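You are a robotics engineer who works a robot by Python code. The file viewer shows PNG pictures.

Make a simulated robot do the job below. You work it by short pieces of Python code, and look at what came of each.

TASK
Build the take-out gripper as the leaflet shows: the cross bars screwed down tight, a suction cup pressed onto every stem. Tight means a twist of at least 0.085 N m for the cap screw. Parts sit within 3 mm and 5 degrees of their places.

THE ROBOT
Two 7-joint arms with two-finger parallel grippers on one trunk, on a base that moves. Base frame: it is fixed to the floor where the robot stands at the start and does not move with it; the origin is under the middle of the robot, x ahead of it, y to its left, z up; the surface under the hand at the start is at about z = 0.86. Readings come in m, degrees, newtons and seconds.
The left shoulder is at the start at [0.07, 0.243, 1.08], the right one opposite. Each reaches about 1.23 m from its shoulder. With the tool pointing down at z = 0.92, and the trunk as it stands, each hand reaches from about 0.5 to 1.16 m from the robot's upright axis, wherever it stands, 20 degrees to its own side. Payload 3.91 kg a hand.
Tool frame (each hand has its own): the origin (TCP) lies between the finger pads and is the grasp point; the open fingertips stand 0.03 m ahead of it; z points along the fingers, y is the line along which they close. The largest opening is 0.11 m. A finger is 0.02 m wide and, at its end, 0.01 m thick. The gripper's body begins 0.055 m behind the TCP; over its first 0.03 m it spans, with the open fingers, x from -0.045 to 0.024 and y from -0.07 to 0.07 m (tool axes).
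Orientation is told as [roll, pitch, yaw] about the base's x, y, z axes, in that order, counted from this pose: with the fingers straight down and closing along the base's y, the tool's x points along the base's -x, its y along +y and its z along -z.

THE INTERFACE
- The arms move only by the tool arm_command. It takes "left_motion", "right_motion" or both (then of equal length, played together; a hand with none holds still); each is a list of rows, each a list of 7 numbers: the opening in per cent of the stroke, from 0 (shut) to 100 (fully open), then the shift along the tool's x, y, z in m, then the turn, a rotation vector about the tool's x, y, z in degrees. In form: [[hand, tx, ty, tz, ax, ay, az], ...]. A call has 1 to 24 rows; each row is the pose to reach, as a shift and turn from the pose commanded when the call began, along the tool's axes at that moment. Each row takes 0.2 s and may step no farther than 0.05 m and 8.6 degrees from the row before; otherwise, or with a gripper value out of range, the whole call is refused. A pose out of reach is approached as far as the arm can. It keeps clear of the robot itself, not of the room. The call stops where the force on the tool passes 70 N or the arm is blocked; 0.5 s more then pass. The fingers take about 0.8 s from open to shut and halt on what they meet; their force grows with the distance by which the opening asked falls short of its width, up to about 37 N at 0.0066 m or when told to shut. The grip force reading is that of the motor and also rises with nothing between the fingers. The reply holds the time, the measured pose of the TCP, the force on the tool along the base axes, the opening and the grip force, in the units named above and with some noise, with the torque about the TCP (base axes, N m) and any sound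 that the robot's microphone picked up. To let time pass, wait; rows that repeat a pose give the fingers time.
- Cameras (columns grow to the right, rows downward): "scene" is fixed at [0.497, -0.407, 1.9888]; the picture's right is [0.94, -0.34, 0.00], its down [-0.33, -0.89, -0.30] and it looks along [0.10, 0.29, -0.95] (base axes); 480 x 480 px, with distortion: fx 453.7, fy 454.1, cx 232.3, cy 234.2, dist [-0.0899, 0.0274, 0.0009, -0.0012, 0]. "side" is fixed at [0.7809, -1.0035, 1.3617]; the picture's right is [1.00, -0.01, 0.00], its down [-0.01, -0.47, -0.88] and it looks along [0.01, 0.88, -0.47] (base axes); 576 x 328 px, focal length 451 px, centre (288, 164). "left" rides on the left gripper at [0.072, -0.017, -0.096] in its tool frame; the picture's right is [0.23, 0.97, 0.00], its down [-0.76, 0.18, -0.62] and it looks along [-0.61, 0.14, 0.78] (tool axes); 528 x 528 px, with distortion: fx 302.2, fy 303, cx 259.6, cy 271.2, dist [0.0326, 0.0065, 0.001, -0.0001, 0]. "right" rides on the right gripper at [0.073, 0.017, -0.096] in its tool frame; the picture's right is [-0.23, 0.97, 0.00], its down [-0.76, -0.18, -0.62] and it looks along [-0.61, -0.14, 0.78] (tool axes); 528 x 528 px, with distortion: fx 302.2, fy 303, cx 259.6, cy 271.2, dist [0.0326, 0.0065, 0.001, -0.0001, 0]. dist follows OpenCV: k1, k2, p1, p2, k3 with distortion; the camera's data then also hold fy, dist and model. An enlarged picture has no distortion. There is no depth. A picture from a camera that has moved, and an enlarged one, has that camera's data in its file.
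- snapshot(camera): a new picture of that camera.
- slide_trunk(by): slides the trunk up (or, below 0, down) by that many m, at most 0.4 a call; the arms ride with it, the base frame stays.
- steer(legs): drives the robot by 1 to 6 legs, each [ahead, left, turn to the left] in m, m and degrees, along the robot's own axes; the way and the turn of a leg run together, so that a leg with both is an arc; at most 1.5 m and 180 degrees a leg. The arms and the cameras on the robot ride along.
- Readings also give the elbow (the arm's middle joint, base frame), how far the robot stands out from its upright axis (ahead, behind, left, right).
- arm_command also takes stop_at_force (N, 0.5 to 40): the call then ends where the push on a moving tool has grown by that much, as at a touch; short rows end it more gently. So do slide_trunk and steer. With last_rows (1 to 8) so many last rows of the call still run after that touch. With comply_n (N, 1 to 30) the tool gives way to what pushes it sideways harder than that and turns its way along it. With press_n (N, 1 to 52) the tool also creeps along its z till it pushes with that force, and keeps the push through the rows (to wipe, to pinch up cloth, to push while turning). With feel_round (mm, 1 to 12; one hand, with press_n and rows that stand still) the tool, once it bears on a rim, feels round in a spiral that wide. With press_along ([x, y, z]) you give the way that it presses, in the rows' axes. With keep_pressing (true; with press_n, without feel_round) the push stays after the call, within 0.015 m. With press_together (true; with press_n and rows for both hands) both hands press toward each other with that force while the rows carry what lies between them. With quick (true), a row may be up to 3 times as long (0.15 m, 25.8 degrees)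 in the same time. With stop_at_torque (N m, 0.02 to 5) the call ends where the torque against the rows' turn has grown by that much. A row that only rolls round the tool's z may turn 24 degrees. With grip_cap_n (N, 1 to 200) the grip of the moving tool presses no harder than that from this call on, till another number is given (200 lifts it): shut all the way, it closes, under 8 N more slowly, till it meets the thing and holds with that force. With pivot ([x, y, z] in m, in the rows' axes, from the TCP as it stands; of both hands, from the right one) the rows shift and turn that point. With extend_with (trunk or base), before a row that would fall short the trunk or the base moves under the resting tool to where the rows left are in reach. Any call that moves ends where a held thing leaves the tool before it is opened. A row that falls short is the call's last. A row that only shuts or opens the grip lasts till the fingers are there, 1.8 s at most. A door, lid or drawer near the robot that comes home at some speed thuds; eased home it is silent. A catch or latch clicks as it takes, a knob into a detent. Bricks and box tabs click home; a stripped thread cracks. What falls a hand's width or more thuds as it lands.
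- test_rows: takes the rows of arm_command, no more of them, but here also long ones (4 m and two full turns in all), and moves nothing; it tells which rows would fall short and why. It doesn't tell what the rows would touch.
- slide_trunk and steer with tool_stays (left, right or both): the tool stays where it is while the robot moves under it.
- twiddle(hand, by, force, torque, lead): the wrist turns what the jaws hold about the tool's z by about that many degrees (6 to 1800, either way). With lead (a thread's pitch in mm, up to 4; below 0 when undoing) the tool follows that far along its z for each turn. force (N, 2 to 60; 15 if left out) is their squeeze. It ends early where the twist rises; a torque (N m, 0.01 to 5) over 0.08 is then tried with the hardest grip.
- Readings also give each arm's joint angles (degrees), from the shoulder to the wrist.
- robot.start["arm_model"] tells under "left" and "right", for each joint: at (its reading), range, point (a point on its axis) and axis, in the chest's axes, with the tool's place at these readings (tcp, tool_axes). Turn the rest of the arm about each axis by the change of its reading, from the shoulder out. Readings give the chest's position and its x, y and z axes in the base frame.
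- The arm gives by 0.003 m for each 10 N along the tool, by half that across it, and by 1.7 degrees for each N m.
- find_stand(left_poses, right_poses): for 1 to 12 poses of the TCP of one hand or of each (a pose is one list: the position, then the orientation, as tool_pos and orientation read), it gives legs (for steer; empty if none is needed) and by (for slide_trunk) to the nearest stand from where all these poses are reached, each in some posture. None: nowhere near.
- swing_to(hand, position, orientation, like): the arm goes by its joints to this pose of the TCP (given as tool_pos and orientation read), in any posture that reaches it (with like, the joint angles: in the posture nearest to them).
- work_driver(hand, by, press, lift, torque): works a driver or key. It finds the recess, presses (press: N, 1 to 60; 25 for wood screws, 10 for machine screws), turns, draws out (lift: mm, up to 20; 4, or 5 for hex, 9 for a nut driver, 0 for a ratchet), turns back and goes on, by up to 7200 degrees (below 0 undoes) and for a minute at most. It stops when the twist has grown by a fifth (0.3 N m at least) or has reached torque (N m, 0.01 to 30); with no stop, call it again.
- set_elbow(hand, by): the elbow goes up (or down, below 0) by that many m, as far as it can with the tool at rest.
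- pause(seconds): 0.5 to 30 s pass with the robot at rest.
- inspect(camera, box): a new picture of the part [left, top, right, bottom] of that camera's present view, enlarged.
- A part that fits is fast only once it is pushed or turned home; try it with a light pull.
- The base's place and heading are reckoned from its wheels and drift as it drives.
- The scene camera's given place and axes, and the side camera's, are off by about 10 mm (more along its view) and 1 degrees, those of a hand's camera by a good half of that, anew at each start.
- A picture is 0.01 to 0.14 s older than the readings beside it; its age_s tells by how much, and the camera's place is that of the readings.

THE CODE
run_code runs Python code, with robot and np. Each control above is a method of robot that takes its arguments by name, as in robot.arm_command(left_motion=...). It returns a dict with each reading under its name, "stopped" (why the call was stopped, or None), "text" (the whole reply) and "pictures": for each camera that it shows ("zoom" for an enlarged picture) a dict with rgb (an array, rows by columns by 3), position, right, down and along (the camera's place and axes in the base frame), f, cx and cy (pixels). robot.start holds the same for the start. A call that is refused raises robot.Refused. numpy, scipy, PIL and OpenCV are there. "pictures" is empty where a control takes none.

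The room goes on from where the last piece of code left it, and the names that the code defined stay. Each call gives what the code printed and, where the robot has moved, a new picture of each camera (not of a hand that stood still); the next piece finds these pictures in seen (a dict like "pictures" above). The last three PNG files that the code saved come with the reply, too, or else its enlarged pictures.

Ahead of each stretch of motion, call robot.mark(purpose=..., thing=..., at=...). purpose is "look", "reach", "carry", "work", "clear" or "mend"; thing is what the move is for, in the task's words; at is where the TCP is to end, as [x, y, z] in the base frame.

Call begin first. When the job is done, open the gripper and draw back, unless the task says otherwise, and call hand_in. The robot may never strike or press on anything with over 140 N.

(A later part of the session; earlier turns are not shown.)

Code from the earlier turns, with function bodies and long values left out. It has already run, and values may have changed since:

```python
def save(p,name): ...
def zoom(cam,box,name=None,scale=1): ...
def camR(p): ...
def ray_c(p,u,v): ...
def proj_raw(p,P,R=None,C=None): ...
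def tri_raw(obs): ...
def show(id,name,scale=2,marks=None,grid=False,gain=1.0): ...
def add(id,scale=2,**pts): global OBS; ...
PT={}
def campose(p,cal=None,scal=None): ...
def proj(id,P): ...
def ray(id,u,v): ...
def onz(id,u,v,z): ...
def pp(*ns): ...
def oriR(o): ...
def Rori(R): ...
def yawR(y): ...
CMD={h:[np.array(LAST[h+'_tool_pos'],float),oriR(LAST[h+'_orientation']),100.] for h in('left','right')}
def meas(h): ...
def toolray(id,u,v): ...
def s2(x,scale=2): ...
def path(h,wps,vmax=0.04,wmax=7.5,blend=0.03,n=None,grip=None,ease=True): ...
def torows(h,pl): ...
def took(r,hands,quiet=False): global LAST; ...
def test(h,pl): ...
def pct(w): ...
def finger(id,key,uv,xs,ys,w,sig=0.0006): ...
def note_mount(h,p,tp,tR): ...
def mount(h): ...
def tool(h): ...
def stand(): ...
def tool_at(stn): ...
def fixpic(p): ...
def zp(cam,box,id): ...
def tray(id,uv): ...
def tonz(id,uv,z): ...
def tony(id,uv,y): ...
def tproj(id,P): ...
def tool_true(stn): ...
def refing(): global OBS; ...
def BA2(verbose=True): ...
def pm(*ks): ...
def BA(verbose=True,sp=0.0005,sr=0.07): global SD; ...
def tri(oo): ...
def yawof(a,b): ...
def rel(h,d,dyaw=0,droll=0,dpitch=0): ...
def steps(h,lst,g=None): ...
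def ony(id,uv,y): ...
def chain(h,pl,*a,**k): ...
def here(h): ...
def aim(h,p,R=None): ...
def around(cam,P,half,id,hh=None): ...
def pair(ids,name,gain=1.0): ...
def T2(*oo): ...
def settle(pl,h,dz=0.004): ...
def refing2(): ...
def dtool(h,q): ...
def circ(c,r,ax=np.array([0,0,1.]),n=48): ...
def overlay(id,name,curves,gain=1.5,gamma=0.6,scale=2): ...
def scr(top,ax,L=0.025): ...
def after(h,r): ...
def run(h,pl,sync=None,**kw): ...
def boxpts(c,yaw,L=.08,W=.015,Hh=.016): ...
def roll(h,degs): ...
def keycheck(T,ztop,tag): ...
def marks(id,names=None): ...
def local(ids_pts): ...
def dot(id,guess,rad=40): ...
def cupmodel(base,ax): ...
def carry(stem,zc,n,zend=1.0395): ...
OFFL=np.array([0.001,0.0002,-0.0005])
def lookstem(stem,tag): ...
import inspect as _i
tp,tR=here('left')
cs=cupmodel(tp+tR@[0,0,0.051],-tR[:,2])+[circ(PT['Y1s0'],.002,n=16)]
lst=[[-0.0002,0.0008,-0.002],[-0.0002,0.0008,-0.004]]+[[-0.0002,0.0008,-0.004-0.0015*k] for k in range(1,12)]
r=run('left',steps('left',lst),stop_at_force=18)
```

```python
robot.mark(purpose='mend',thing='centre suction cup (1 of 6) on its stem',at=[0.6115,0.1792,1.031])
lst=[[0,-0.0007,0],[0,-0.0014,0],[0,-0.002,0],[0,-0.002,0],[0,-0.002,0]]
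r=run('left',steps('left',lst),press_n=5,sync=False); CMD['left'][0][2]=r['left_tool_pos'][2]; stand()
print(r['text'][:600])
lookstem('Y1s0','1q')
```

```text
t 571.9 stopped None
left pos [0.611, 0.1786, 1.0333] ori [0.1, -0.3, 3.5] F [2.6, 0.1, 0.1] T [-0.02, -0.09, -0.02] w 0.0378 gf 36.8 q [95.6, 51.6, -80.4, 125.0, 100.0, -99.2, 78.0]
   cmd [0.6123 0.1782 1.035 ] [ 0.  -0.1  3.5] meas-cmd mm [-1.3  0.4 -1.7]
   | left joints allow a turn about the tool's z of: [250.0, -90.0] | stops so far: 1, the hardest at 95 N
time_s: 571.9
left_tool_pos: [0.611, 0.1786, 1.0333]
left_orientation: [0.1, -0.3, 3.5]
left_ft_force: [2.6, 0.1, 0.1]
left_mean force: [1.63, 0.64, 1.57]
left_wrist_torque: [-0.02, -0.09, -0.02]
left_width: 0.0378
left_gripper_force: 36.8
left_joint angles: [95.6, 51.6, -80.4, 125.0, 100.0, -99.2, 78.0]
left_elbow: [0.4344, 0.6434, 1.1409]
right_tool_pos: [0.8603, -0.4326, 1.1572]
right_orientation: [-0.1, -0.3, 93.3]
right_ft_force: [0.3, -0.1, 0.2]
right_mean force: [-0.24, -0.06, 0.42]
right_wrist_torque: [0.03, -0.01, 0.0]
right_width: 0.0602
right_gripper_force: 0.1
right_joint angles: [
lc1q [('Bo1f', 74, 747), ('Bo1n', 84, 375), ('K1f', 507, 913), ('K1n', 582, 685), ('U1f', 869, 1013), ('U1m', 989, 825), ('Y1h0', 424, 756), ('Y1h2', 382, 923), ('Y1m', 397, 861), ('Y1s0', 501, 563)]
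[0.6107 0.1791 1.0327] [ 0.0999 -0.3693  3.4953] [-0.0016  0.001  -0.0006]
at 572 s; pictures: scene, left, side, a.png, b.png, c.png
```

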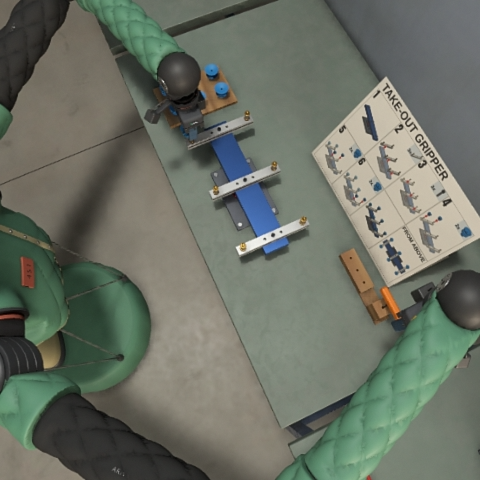

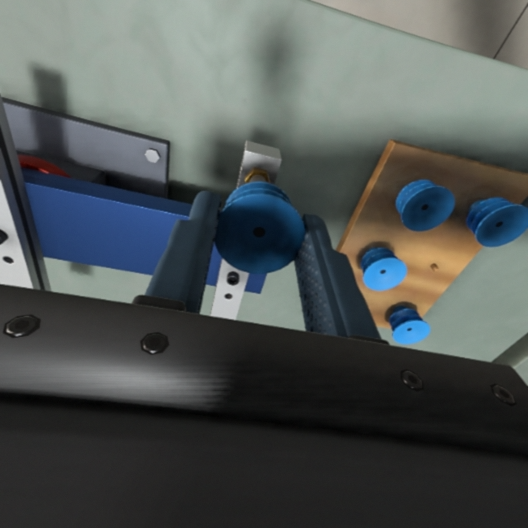

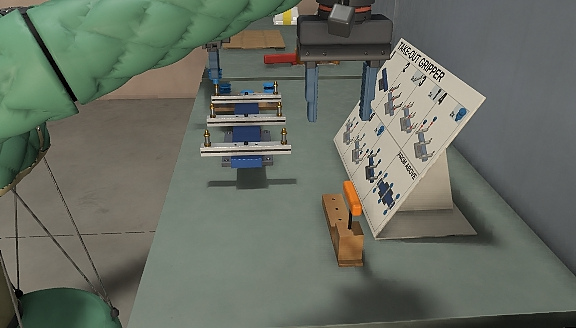

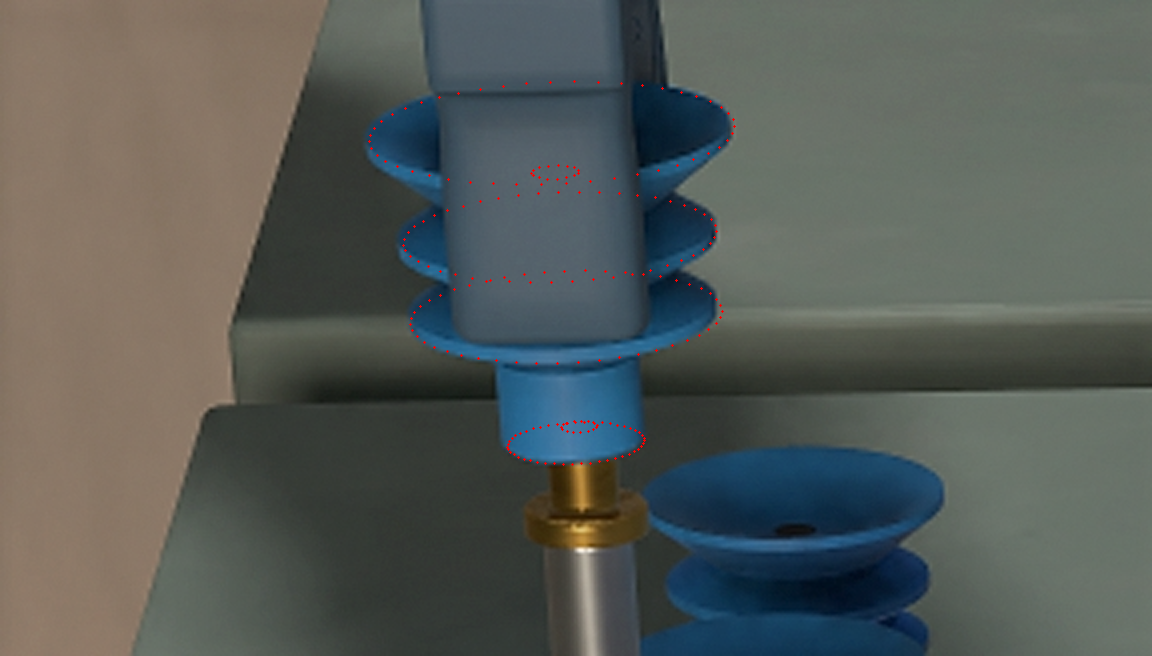

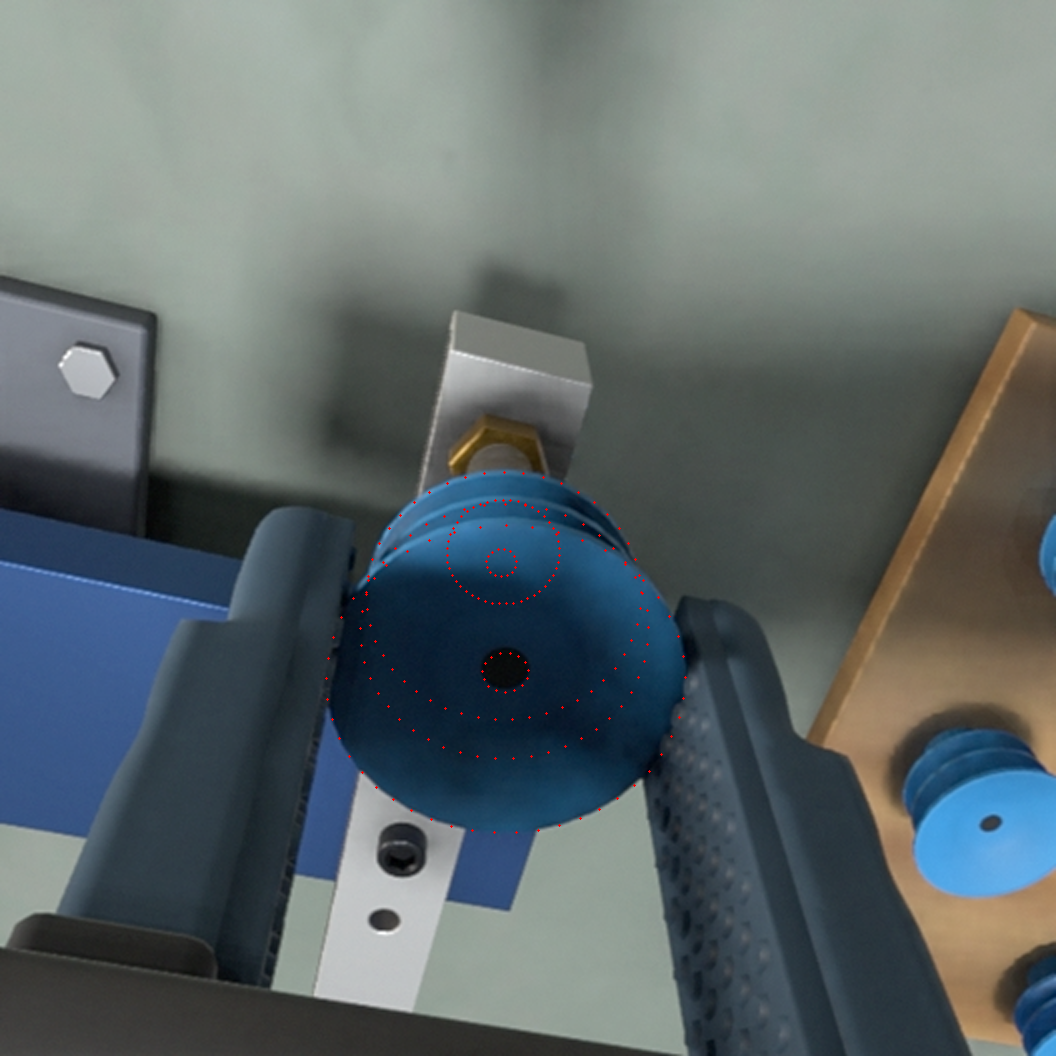

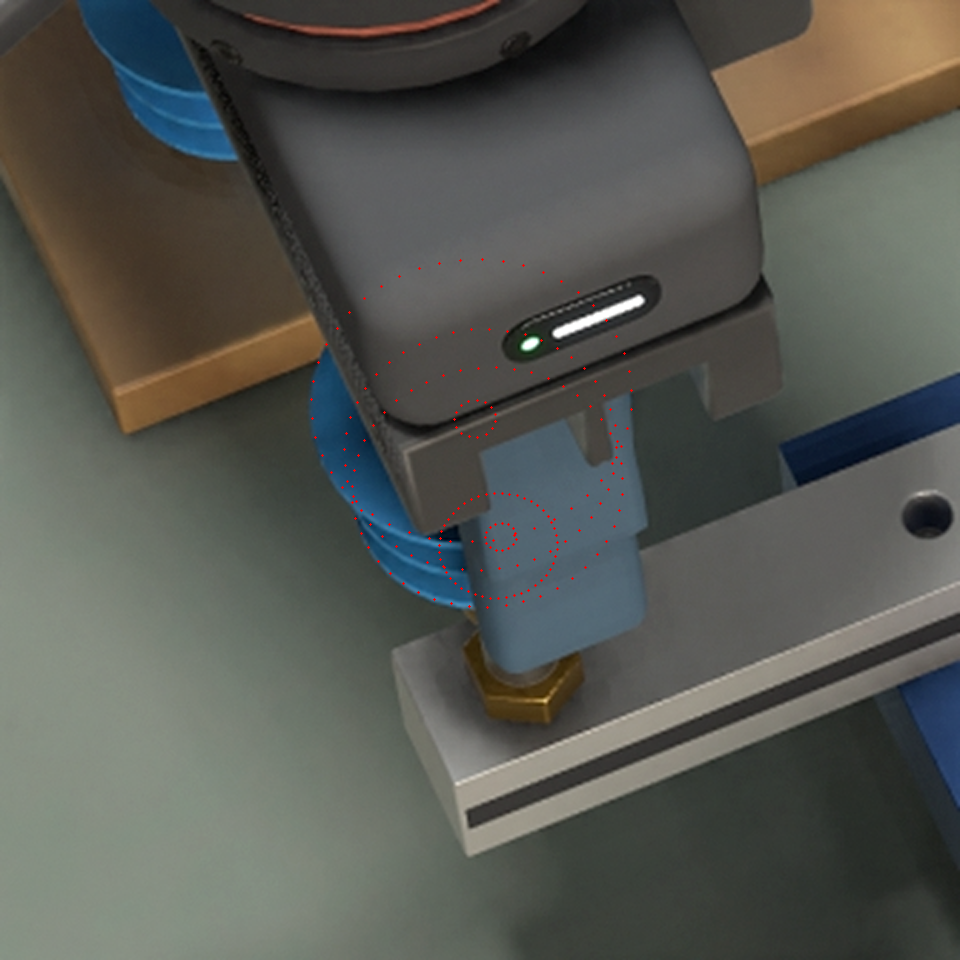

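```python
robot.mark(purpose='work',thing='press suction cup (1 of 6) onto its stem',at=[0.6115,0.1792,1.025])
lst=[[0.0005,0,0]]*7
r=run('left',steps('left',lst),press_n=20,sync=False); CMD['left'][0][2]=r['left_tool_pos'][2]; stand()
print(r['text'][:300]); print(r['text'][-300:])
lookstem('Y1s0','1r')
```

```text
t 573.5 stopped None
left pos [0.612, 0.1783, 1.0259] ori [0.1, -0.4, 3.5] F [2.2, 1.2, 19.1] T [0.04, 0.05, -0.02] w 0.0378 gf 37.4 q [94.9, 51.6, -80.6, 124.9, 99.2, -98.9, 77.8]
   cmd [0.6128 0.1782 1.0333] [ 0.  -0.1  3.5] meas-cmd mm [-0.8  0.1 -7.4]
   | left joints allow a turn about the tool's z of: [250.0, -90.0] | heard: snap | stops so far: 1, the hardest at 95 N
time_s: 573.5
left_tool_pos: [0.612, 0.1783, 1.0259]
left_orientation: [0.1, -0.4, 3.5]
left_ft_force: [2.2, 1.2, 19.1]
left_mean force: [3.09, 0.6, 14.9]
left_wrist_torque: [0.04, 0.05, -0.02]
left_width: 0.0378
left_gripper_force: 37.4
left_joint angles: [94.9, 51.6, -80.6, 124.9, 99.2, -98.9, 77.
0]
trunk travel left (down, up): [-0.544, 0.396]
robot x, y, heading: [0.0053, 0.0004, 0.1]
stands out: [0.922, 0.27, 0.726, 0.727]
chest position: [0.0083, -0.0012, 1.0986]
chest axes: [[1.0, 0.0, -0.0084], [0.0, 1.0, 0.0011], [0.0084, -0.0011, 1.0]]
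heard: snap
stops so far: 1, the hardest at 95 N
lc1r [('Bo1f', 69, 759), ('Bo1n', 78, 381), ('K1f', 510, 930), ('K1n', 588, 699), ('U1f', 878, 1029), ('U1m', 1001, 840), ('Y1h0', 426, 774), ('Y1h2', 383, 943), ('Y1m', 398, 881), ('Y1s0', 506, 581)]
[0.6115 0.1788 1.0259] [ 0.0858 -0.4501  3.5124] [-0.0013  0.0006  0.    ]
at 574 s; pictures: scene, left, side, a.png, b.png, c.png
```

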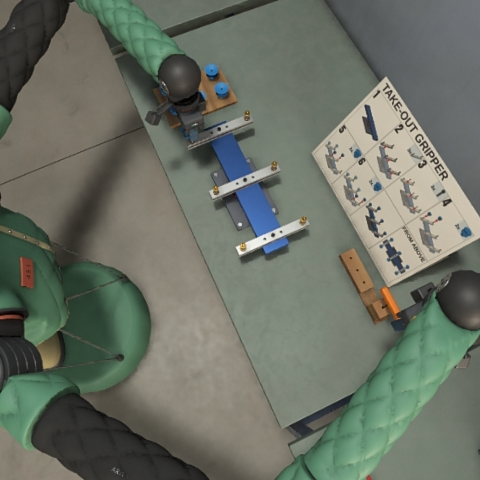

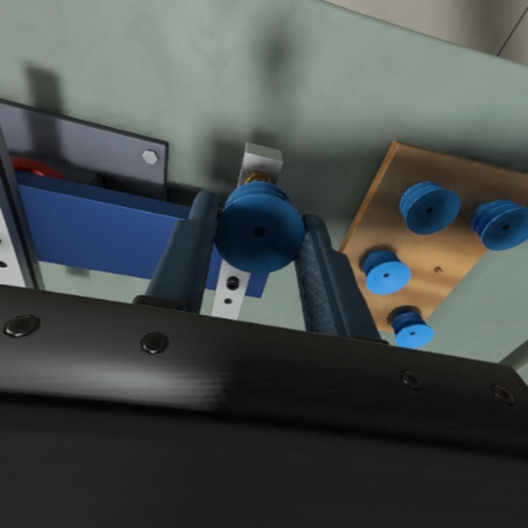

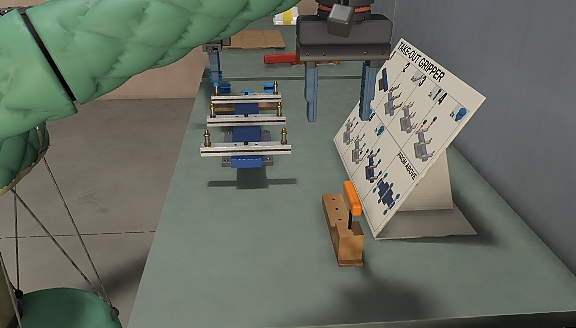

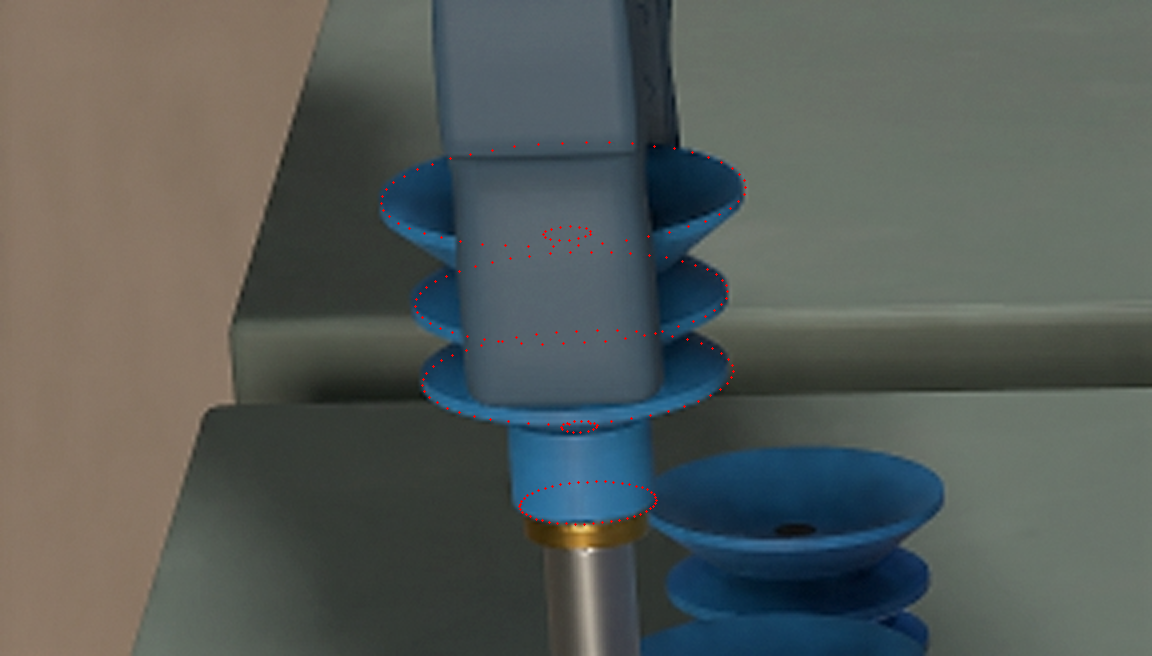

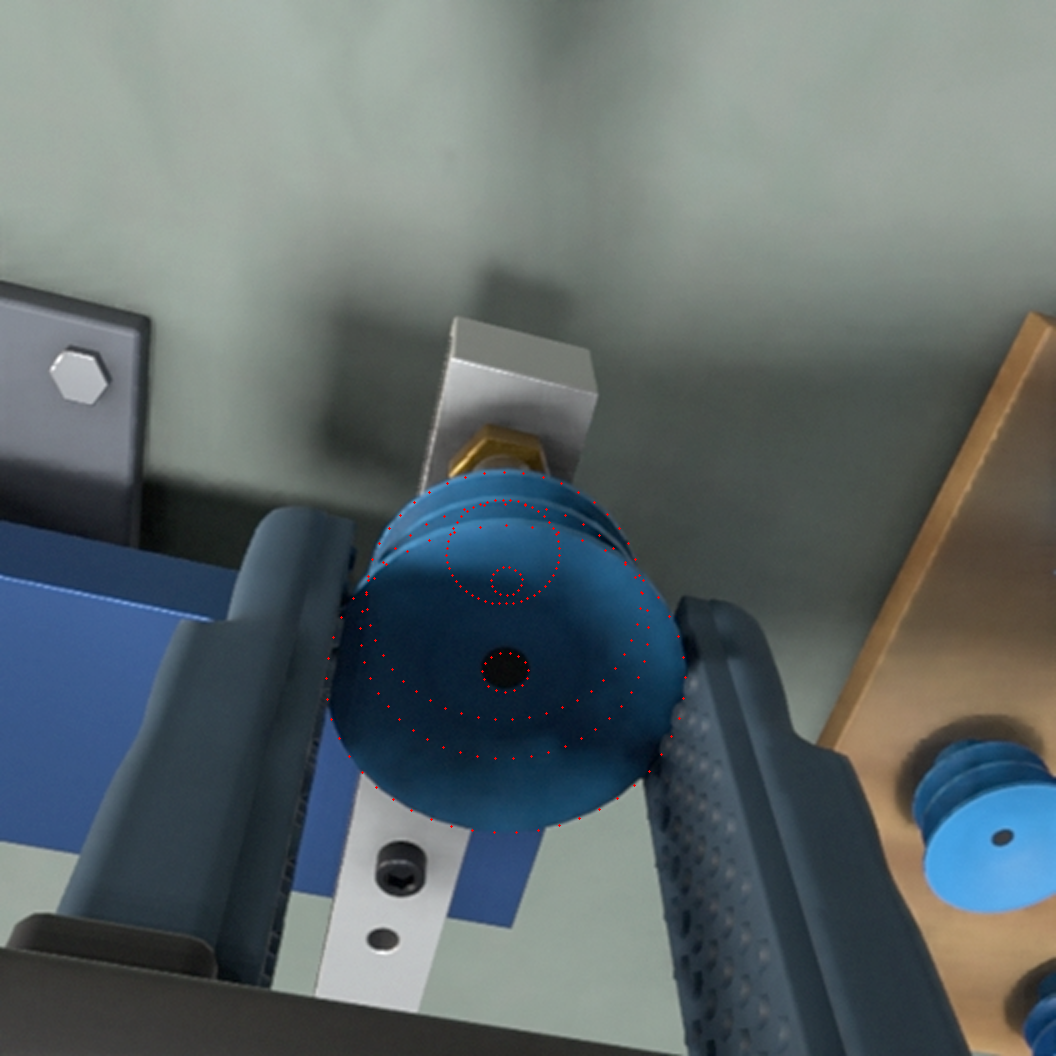

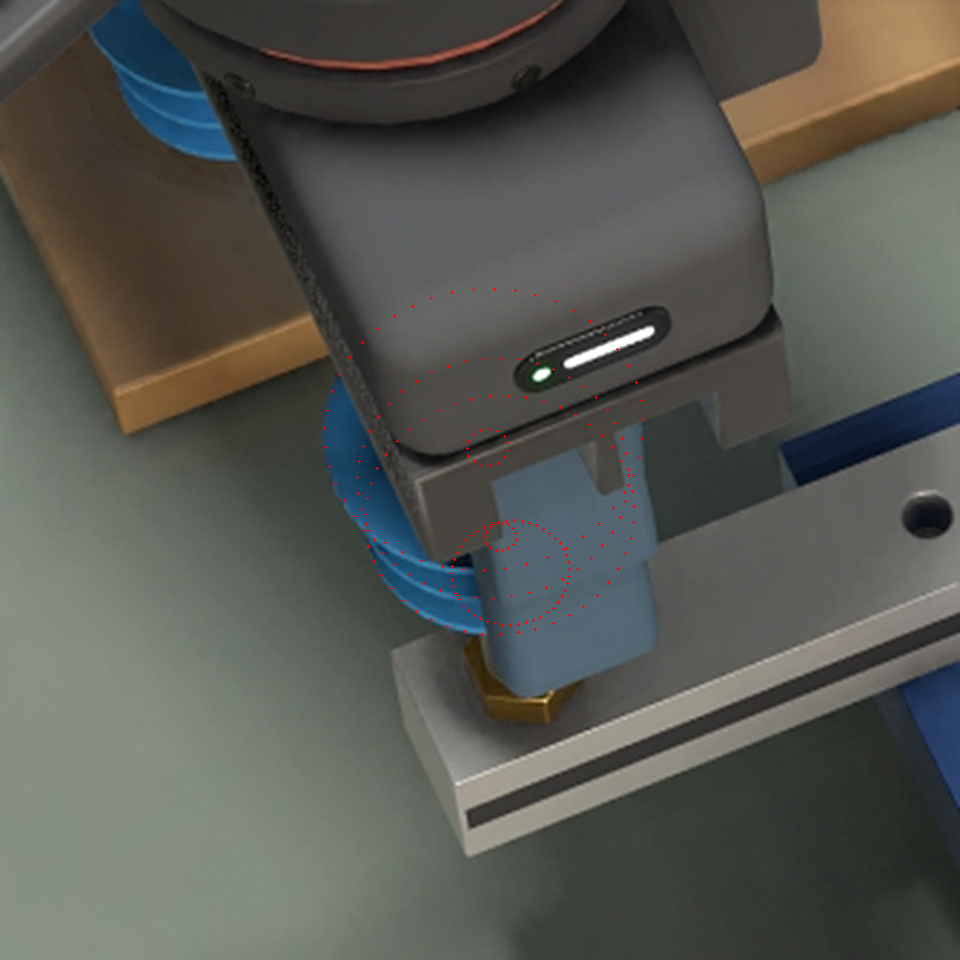

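```python
s=robot.snapshot(camera='side'); print({k:v for k,v in s.items() if k not in('pictures','text')}); print(s['text'][:600])
t=robot.test_rows(left_motion=[[0,0,0,0,0,0,0]]); print(t['text'][:800])
```

```text
{'stopped': None, 'taken': ''}
taken
every row is in reach
at 574 s; pictures: scene, side
```

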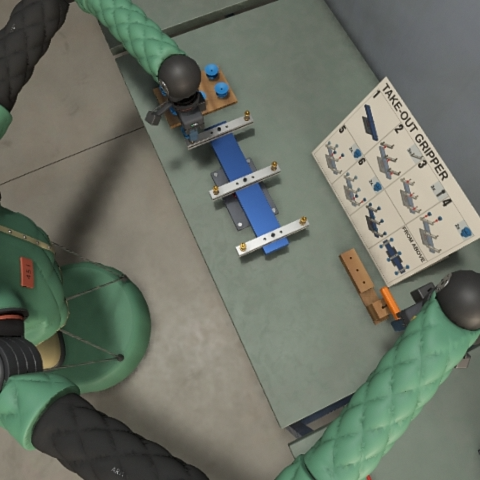

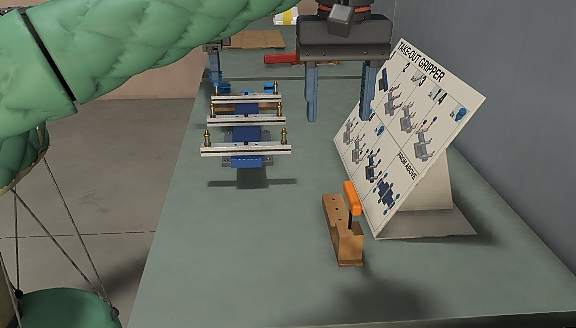

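```python
robot.mark(purpose='work',thing='light pull on suction cup (1 of 6)',at=[0.6115,0.1792,1.027])
r=run('left',steps('left',[[0,0,0.002]]*3)); print(r['left_mean force'])
```

```text
t 574.2 stopped None
left pos [0.6121, 0.1782, 1.0259] ori [0.1, -0.4, 3.5] F [2.9, 0.7, 14.6] T [0.02, -0.03, 0.01] w 0.0378 gf 37.8 q [94.9, 51.6, -80.5, 125.0, 99.3, -98.9, 77.8]
   cmd [0.6128 0.1782 1.0279] [ 0.  -0.1  3.5] meas-cmd mm [-0.7  0.  -2. ]
   | left joints allow a turn about the tool's z of: [250.0, -90.0] | stops so far: 1, the hardest at 95 N
[1.55, 0.77, 14.58]
at 574 s; pictures: scene, side
```

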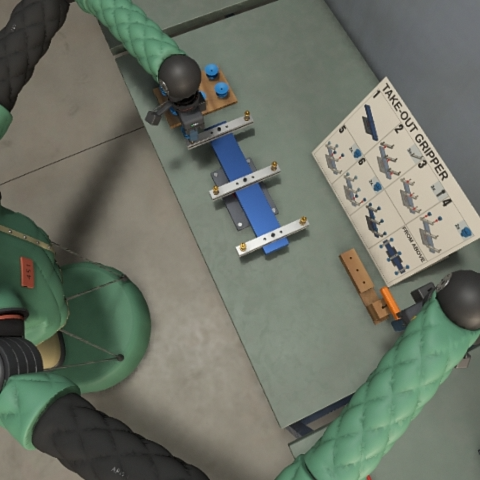

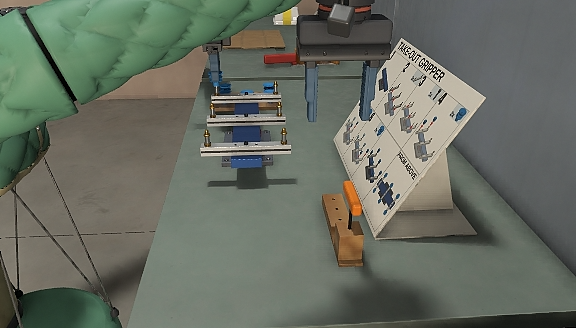

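```python
CMD['left'][0][2]=1.0210
r=run('left',steps('left',[[0,0,0.004],[0,0,0.0068],[0,0,0.0068],[0,0,0.0068]])); print(r['left_mean force'])
```

```text
t 575.1 stopped None
left pos [0.6121, 0.1783, 1.0259] ori [0.1, -0.3, 3.5] F [2.8, -0.7, -2.4] T [0.01, -0.05, -0.01] w 0.0378 gf 36.8 q [94.9, 51.6, -80.4, 125.1, 99.4, -98.9, 77.9]
   cmd [0.6128 0.1782 1.0278] [ 0.  -0.1  3.5] meas-cmd mm [-0.7  0.1 -1.9]
   | left joints allow a turn about the tool's z of: [250.0, -90.0] | stops so far: 1, the hardest at 95 N
[2.02, -0.75, -1.79]
at 575 s; pictures: scene, side
```

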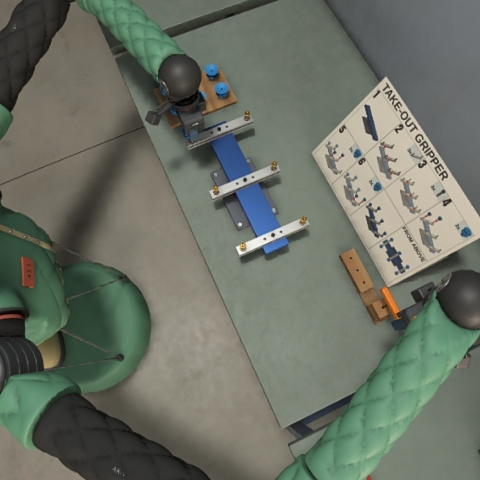

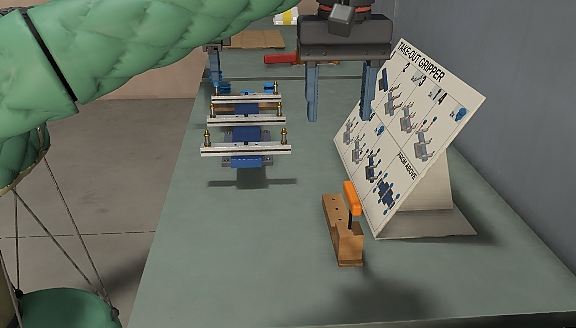

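```python
def letgo(n,ztop=1.058):
    c=CMD['left'][0].copy()
    robot.mark(purpose='clear',thing='suction cup (%d of 6)'%n,at=[float(c[0]),float(c[1]),ztop])
    pl=steps('left',[[0,0,0]],g=pct(0.052))
    pl=chain('left',pl,[([c[0],c[1],ztop],None)],vmax=0.03,n=3)
    return run('left',pl)
def reachcup(cup,n,zc=1.075,off=(0.001,0,0)):
    U=PT[cup]; c=CMD['left'][0].copy(); e=np.array([U[0]+off[0],U[1]+off[1],0.9205+off[2]])
    robot.mark(purpose='reach',thing='suction cup (%d of 6)'%n,at=[float(U[0]),float(U[1]),0.921])
    d=e-c; d[2]=0; L=np.linalg.norm(d); u=d/L
    a=c+u*0.04; a[2]=zc
    b=e.copy(); b[2]=zc
    pl=path('left',[(a,None,0.02),(b,oriR([0,-0.1,3.5]),0.075),(e+[0,0,0.012],oriR([0,-0.1,3.5]))],vmax=0.04)
    p,R,g=pl[-1]; pl+=[(p-[0,0,0.008],R,g),(p-[0,0,0.012],R,g)]
    return pl
CMD['left'][0][2]=1.0269
r=letgo(1)
pl=reachcup('U2f',2)
for p in pl: print(np.round(p[0],4))
test('left',pl)
```

```text
t 576.6 stopped None
left pos [0.6126, 0.179, 1.0581] ori [0.3, 0.1, 3.5] F [0.5, 0.5, 0.8] T [0.04, 0.0, 0.0] w 0.052 gf 0.0 q [96.8, 51.0, -78.8, 123.7, 102.4, -101.3, 77.9]
   cmd [0.6128 0.1782 1.058 ] [ 0.  -0.1  3.5] meas-cmd mm [-0.2  0.8  0.1]
   | left joints allow a turn about the tool's z of: [250.0, -90.0] | stops so far: 1, the hardest at 95 N
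[0.6199 0.19   1.0639]
[0.6346 0.2142 1.0734]
[0.654  0.2462 1.075 ]
[0.6734 0.2782 1.075 ]
[0.6928 0.3102 1.075 ]
[0.7122 0.3422 1.0749]
[0.7311 0.3734 1.0674]
[0.7448 0.396  1.0419]
[0.7487 0.4025 1.0055]
[0.7487 0.4025 0.9681]
[0.7487 0.4025 0.9437]
[0.7487 0.4025 0.9325]
[0.7487 0.4025 0.9245]
[0.7487 0.4025 0.9205]
14 every row is in reach
at 577 s; pictures: scene, left, side
```

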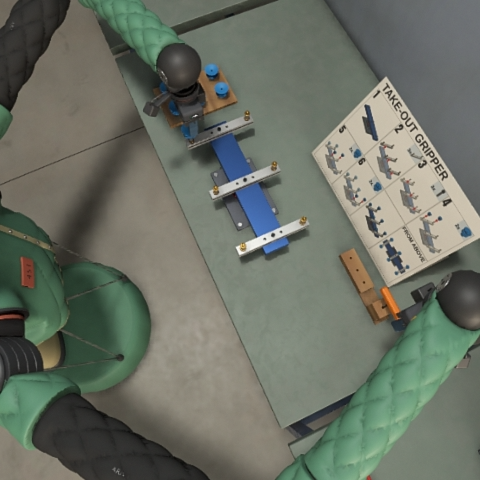

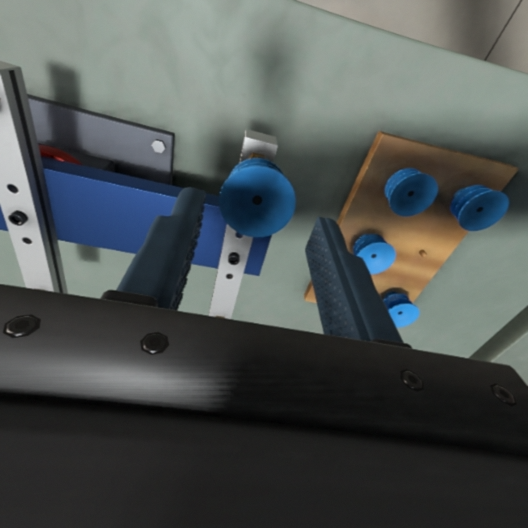

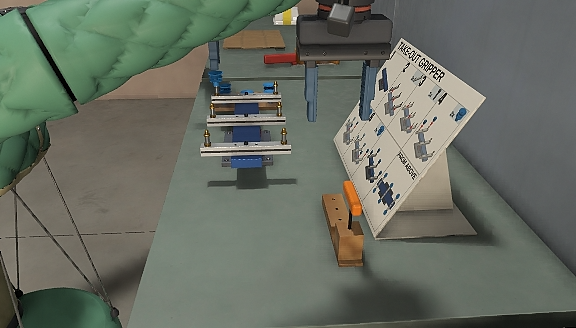

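```python
r=run('left',pl); stand()
def lookcup(cup,tag):
    U=PT[cup]; zp('left',[130,60,400,330],'lu'+tag)
    tp,tR=here('left'); cs=cupmodel(tp+tR@[0,0,0.051],-tR[:,2])
    overlay('lu'+tag,'b.png',cs,gain=1.2,gamma=.8)
    d=dot('lu'+tag,(506,668),60); P=onz('lu'+tag,d,0.9018)
    print('dot',d,'cup',P,'tool',tp,Rori(tR),'cup-tool mm',np.round((P-(tp+tR@[0,0,tp[2]-0.9018]))*1000,1)); pm('lu'+tag)
    return P-(tp+tR@[0,0,tp[2]-0.9018])
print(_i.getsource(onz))
dd=lookcup('U2f','2')
```

```text
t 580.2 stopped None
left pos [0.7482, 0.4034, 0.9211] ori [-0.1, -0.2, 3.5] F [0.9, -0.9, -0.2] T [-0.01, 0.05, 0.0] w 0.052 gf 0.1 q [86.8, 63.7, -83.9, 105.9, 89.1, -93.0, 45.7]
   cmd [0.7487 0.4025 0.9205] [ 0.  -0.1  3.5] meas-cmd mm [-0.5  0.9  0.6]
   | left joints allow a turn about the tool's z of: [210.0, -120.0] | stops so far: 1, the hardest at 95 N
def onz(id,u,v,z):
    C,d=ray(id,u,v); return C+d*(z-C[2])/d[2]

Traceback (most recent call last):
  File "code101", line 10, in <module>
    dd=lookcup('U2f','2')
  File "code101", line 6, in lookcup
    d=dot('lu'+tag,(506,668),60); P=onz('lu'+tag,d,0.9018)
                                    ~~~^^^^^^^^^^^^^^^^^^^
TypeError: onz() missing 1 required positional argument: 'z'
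at 580 s; pictures: scene, left, side, b.png
```

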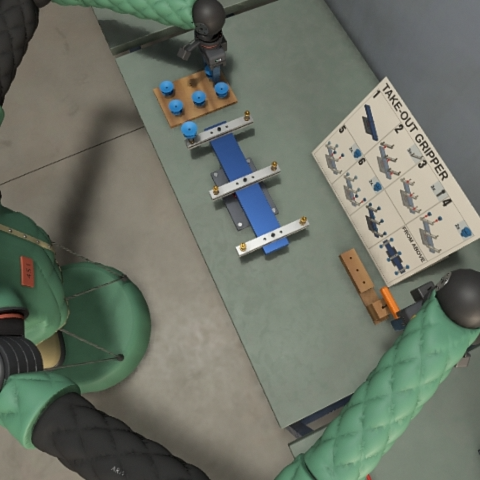

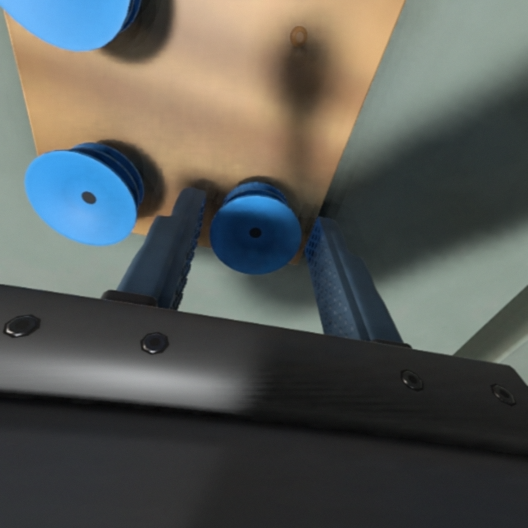

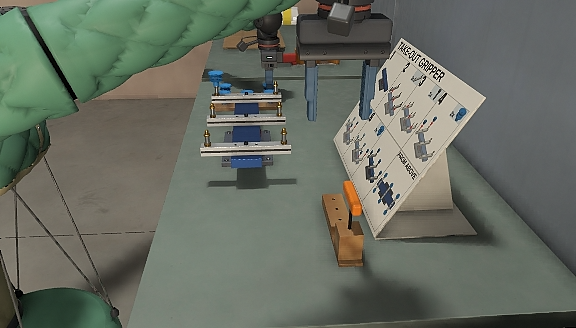

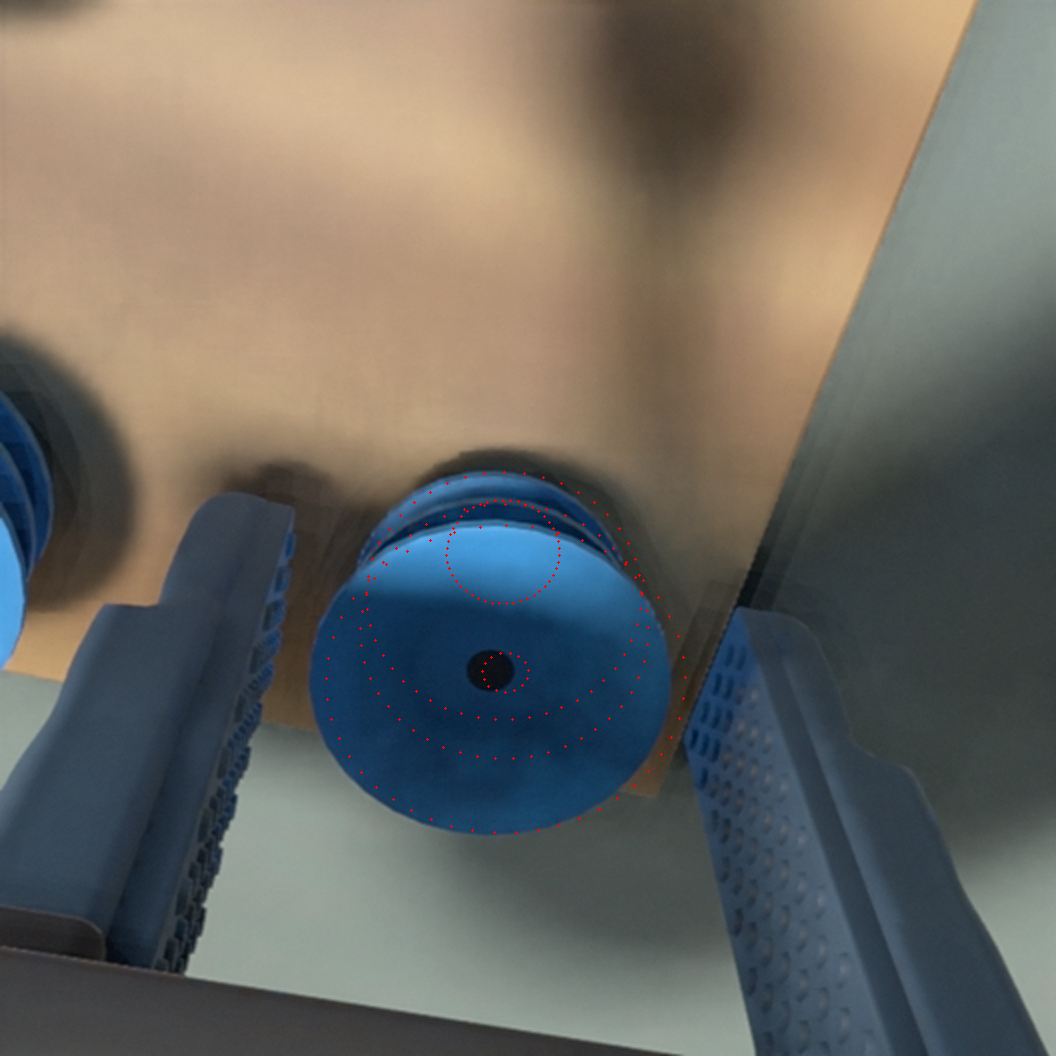

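```python
def lookcup(cup,tag):
    U=PT[cup]; zp('left',[130,60,400,330],'lu'+tag)
    tp,tR=here('left'); cs=cupmodel(tp+tR@[0,0,0.051],-tR[:,2])
    overlay('lu'+tag,'b.png',cs,gain=1.2,gamma=.8)
    d=dot('lu'+tag,(506,668),60); P=onz('lu'+tag,*s2(d),0.9018)
    e=P-(tp+tR@[0,0,tp[2]-0.9018])
    print('dot',d,'cup',P,'tool',tp,Rori(tR),'cup-tool mm',np.round(e*1000,1)); pm('lu'+tag)
    return e
dd=lookcup('U2f','2')
def grab(d):
    pl=steps('left',[list(d)],g=pct(0.046))+steps('left',[list(d)],g=0)
    r=run('left',pl); stand(); return r
r=grab([0,-0.0011,0]); dd=lookcup('U2f','2g')
```

```text
dot [490.0496 670.2855] cup [0.7478 0.4024 0.9018] tool [0.7479 0.4043 0.9211] [-0.1019 -0.2106  3.5312] cup-tool mm [-0.1 -1.8 -0. ]
lu2 [('U2f', 491, 670)]
t 581.3 stopped None
left pos [0.7473, 0.4005, 0.9215] ori [-0.2, 0.0, 3.4] F [0.0, -1.3, 1.5] T [-0.05, -0.04, 0.01] w 0.0377 gf 36.3 q [86.8, 63.5, -83.8, 105.8, 89.3, -93.1, 45.7]
   cmd [0.7487 0.4014 0.9205] [ 0.  -0.1  3.5] meas-cmd mm [-1.4 -0.9  1. ]
   | left joints allow a turn about the tool's z of: [210.0, -120.0] | stops so far: 1, the hardest at 95 N
dot [504.7037 670.0979] cup [0.7468 0.4015 0.9018] tool [0.7471 0.4017 0.9217] [-0.2125  0.0302  3.5017] cup-tool mm [-0.3 -0.1 -0. ]
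lu2g [('U2f', 511, 679)]
at 581 s; pictures: scene, left, side, b.png
```

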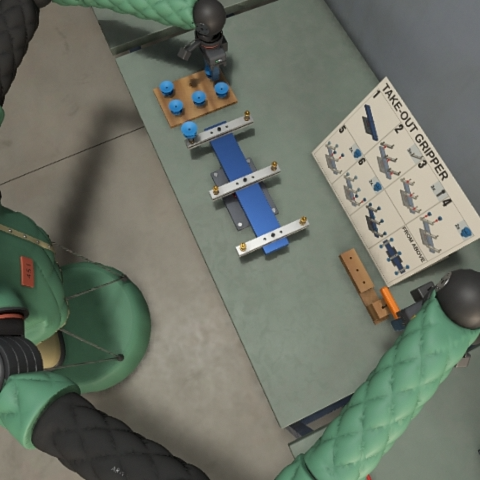

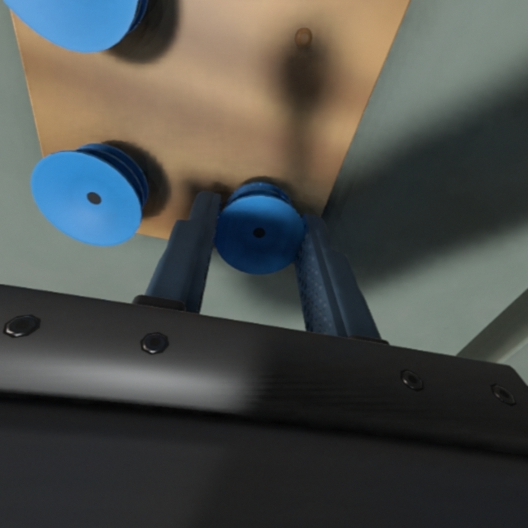

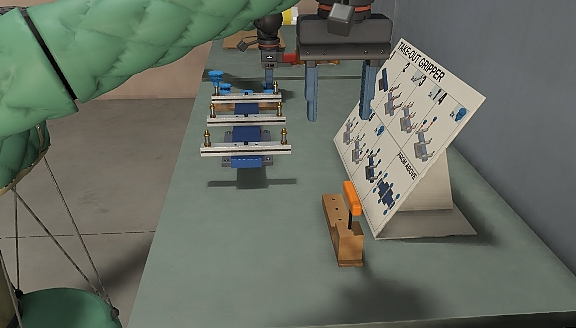

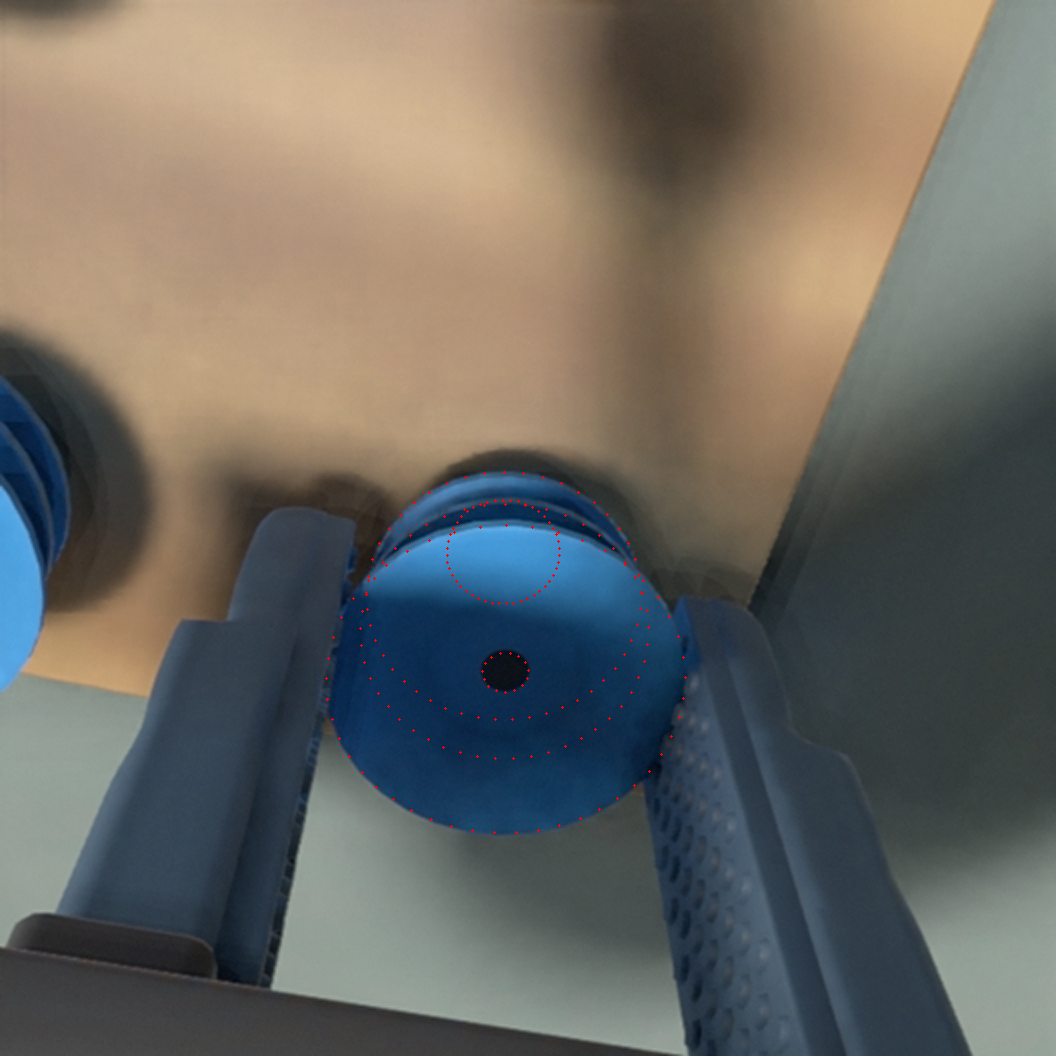

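```python
OFFL=np.array([0.001,0.0009,-0.0005])
r=carry('Y1s2',1.07,2,zend=1.0385); lookstem('Y1s2','2')
```

```text
t 585.5 stopped None
left pos [0.7711, 0.1899, 1.0385] ori [0.0, 0.0, 3.6] F [0.0, 0.3, -0.2] T [-0.02, 0.03, 0.0] w 0.0377 gf 36.5 q [94.8, 44.5, -81.1, 103.3, 95.8, -100.7, 63.1]
   cmd [0.7722 0.1899 1.038 ] [ 0.  -0.1  3.5] meas-cmd mm [-1.1  0.   0.5]
   | left joints allow a turn about the tool's z of: [230.0, -110.0] | stops so far: 1, the hardest at 95 N
lc2 [('Bo1f', 96, 27), ('K1f', 749, 135), ('Y1h2', 592, 21), ('Y1s2', 492, 535)]
[0.7712 0.1905 1.0392] [-0.0216 -0.0309  3.5691] [-0.0009  0.0007  0.0012]
at 585 s; pictures: scene, left, side, a.png, b.png, c.png
```

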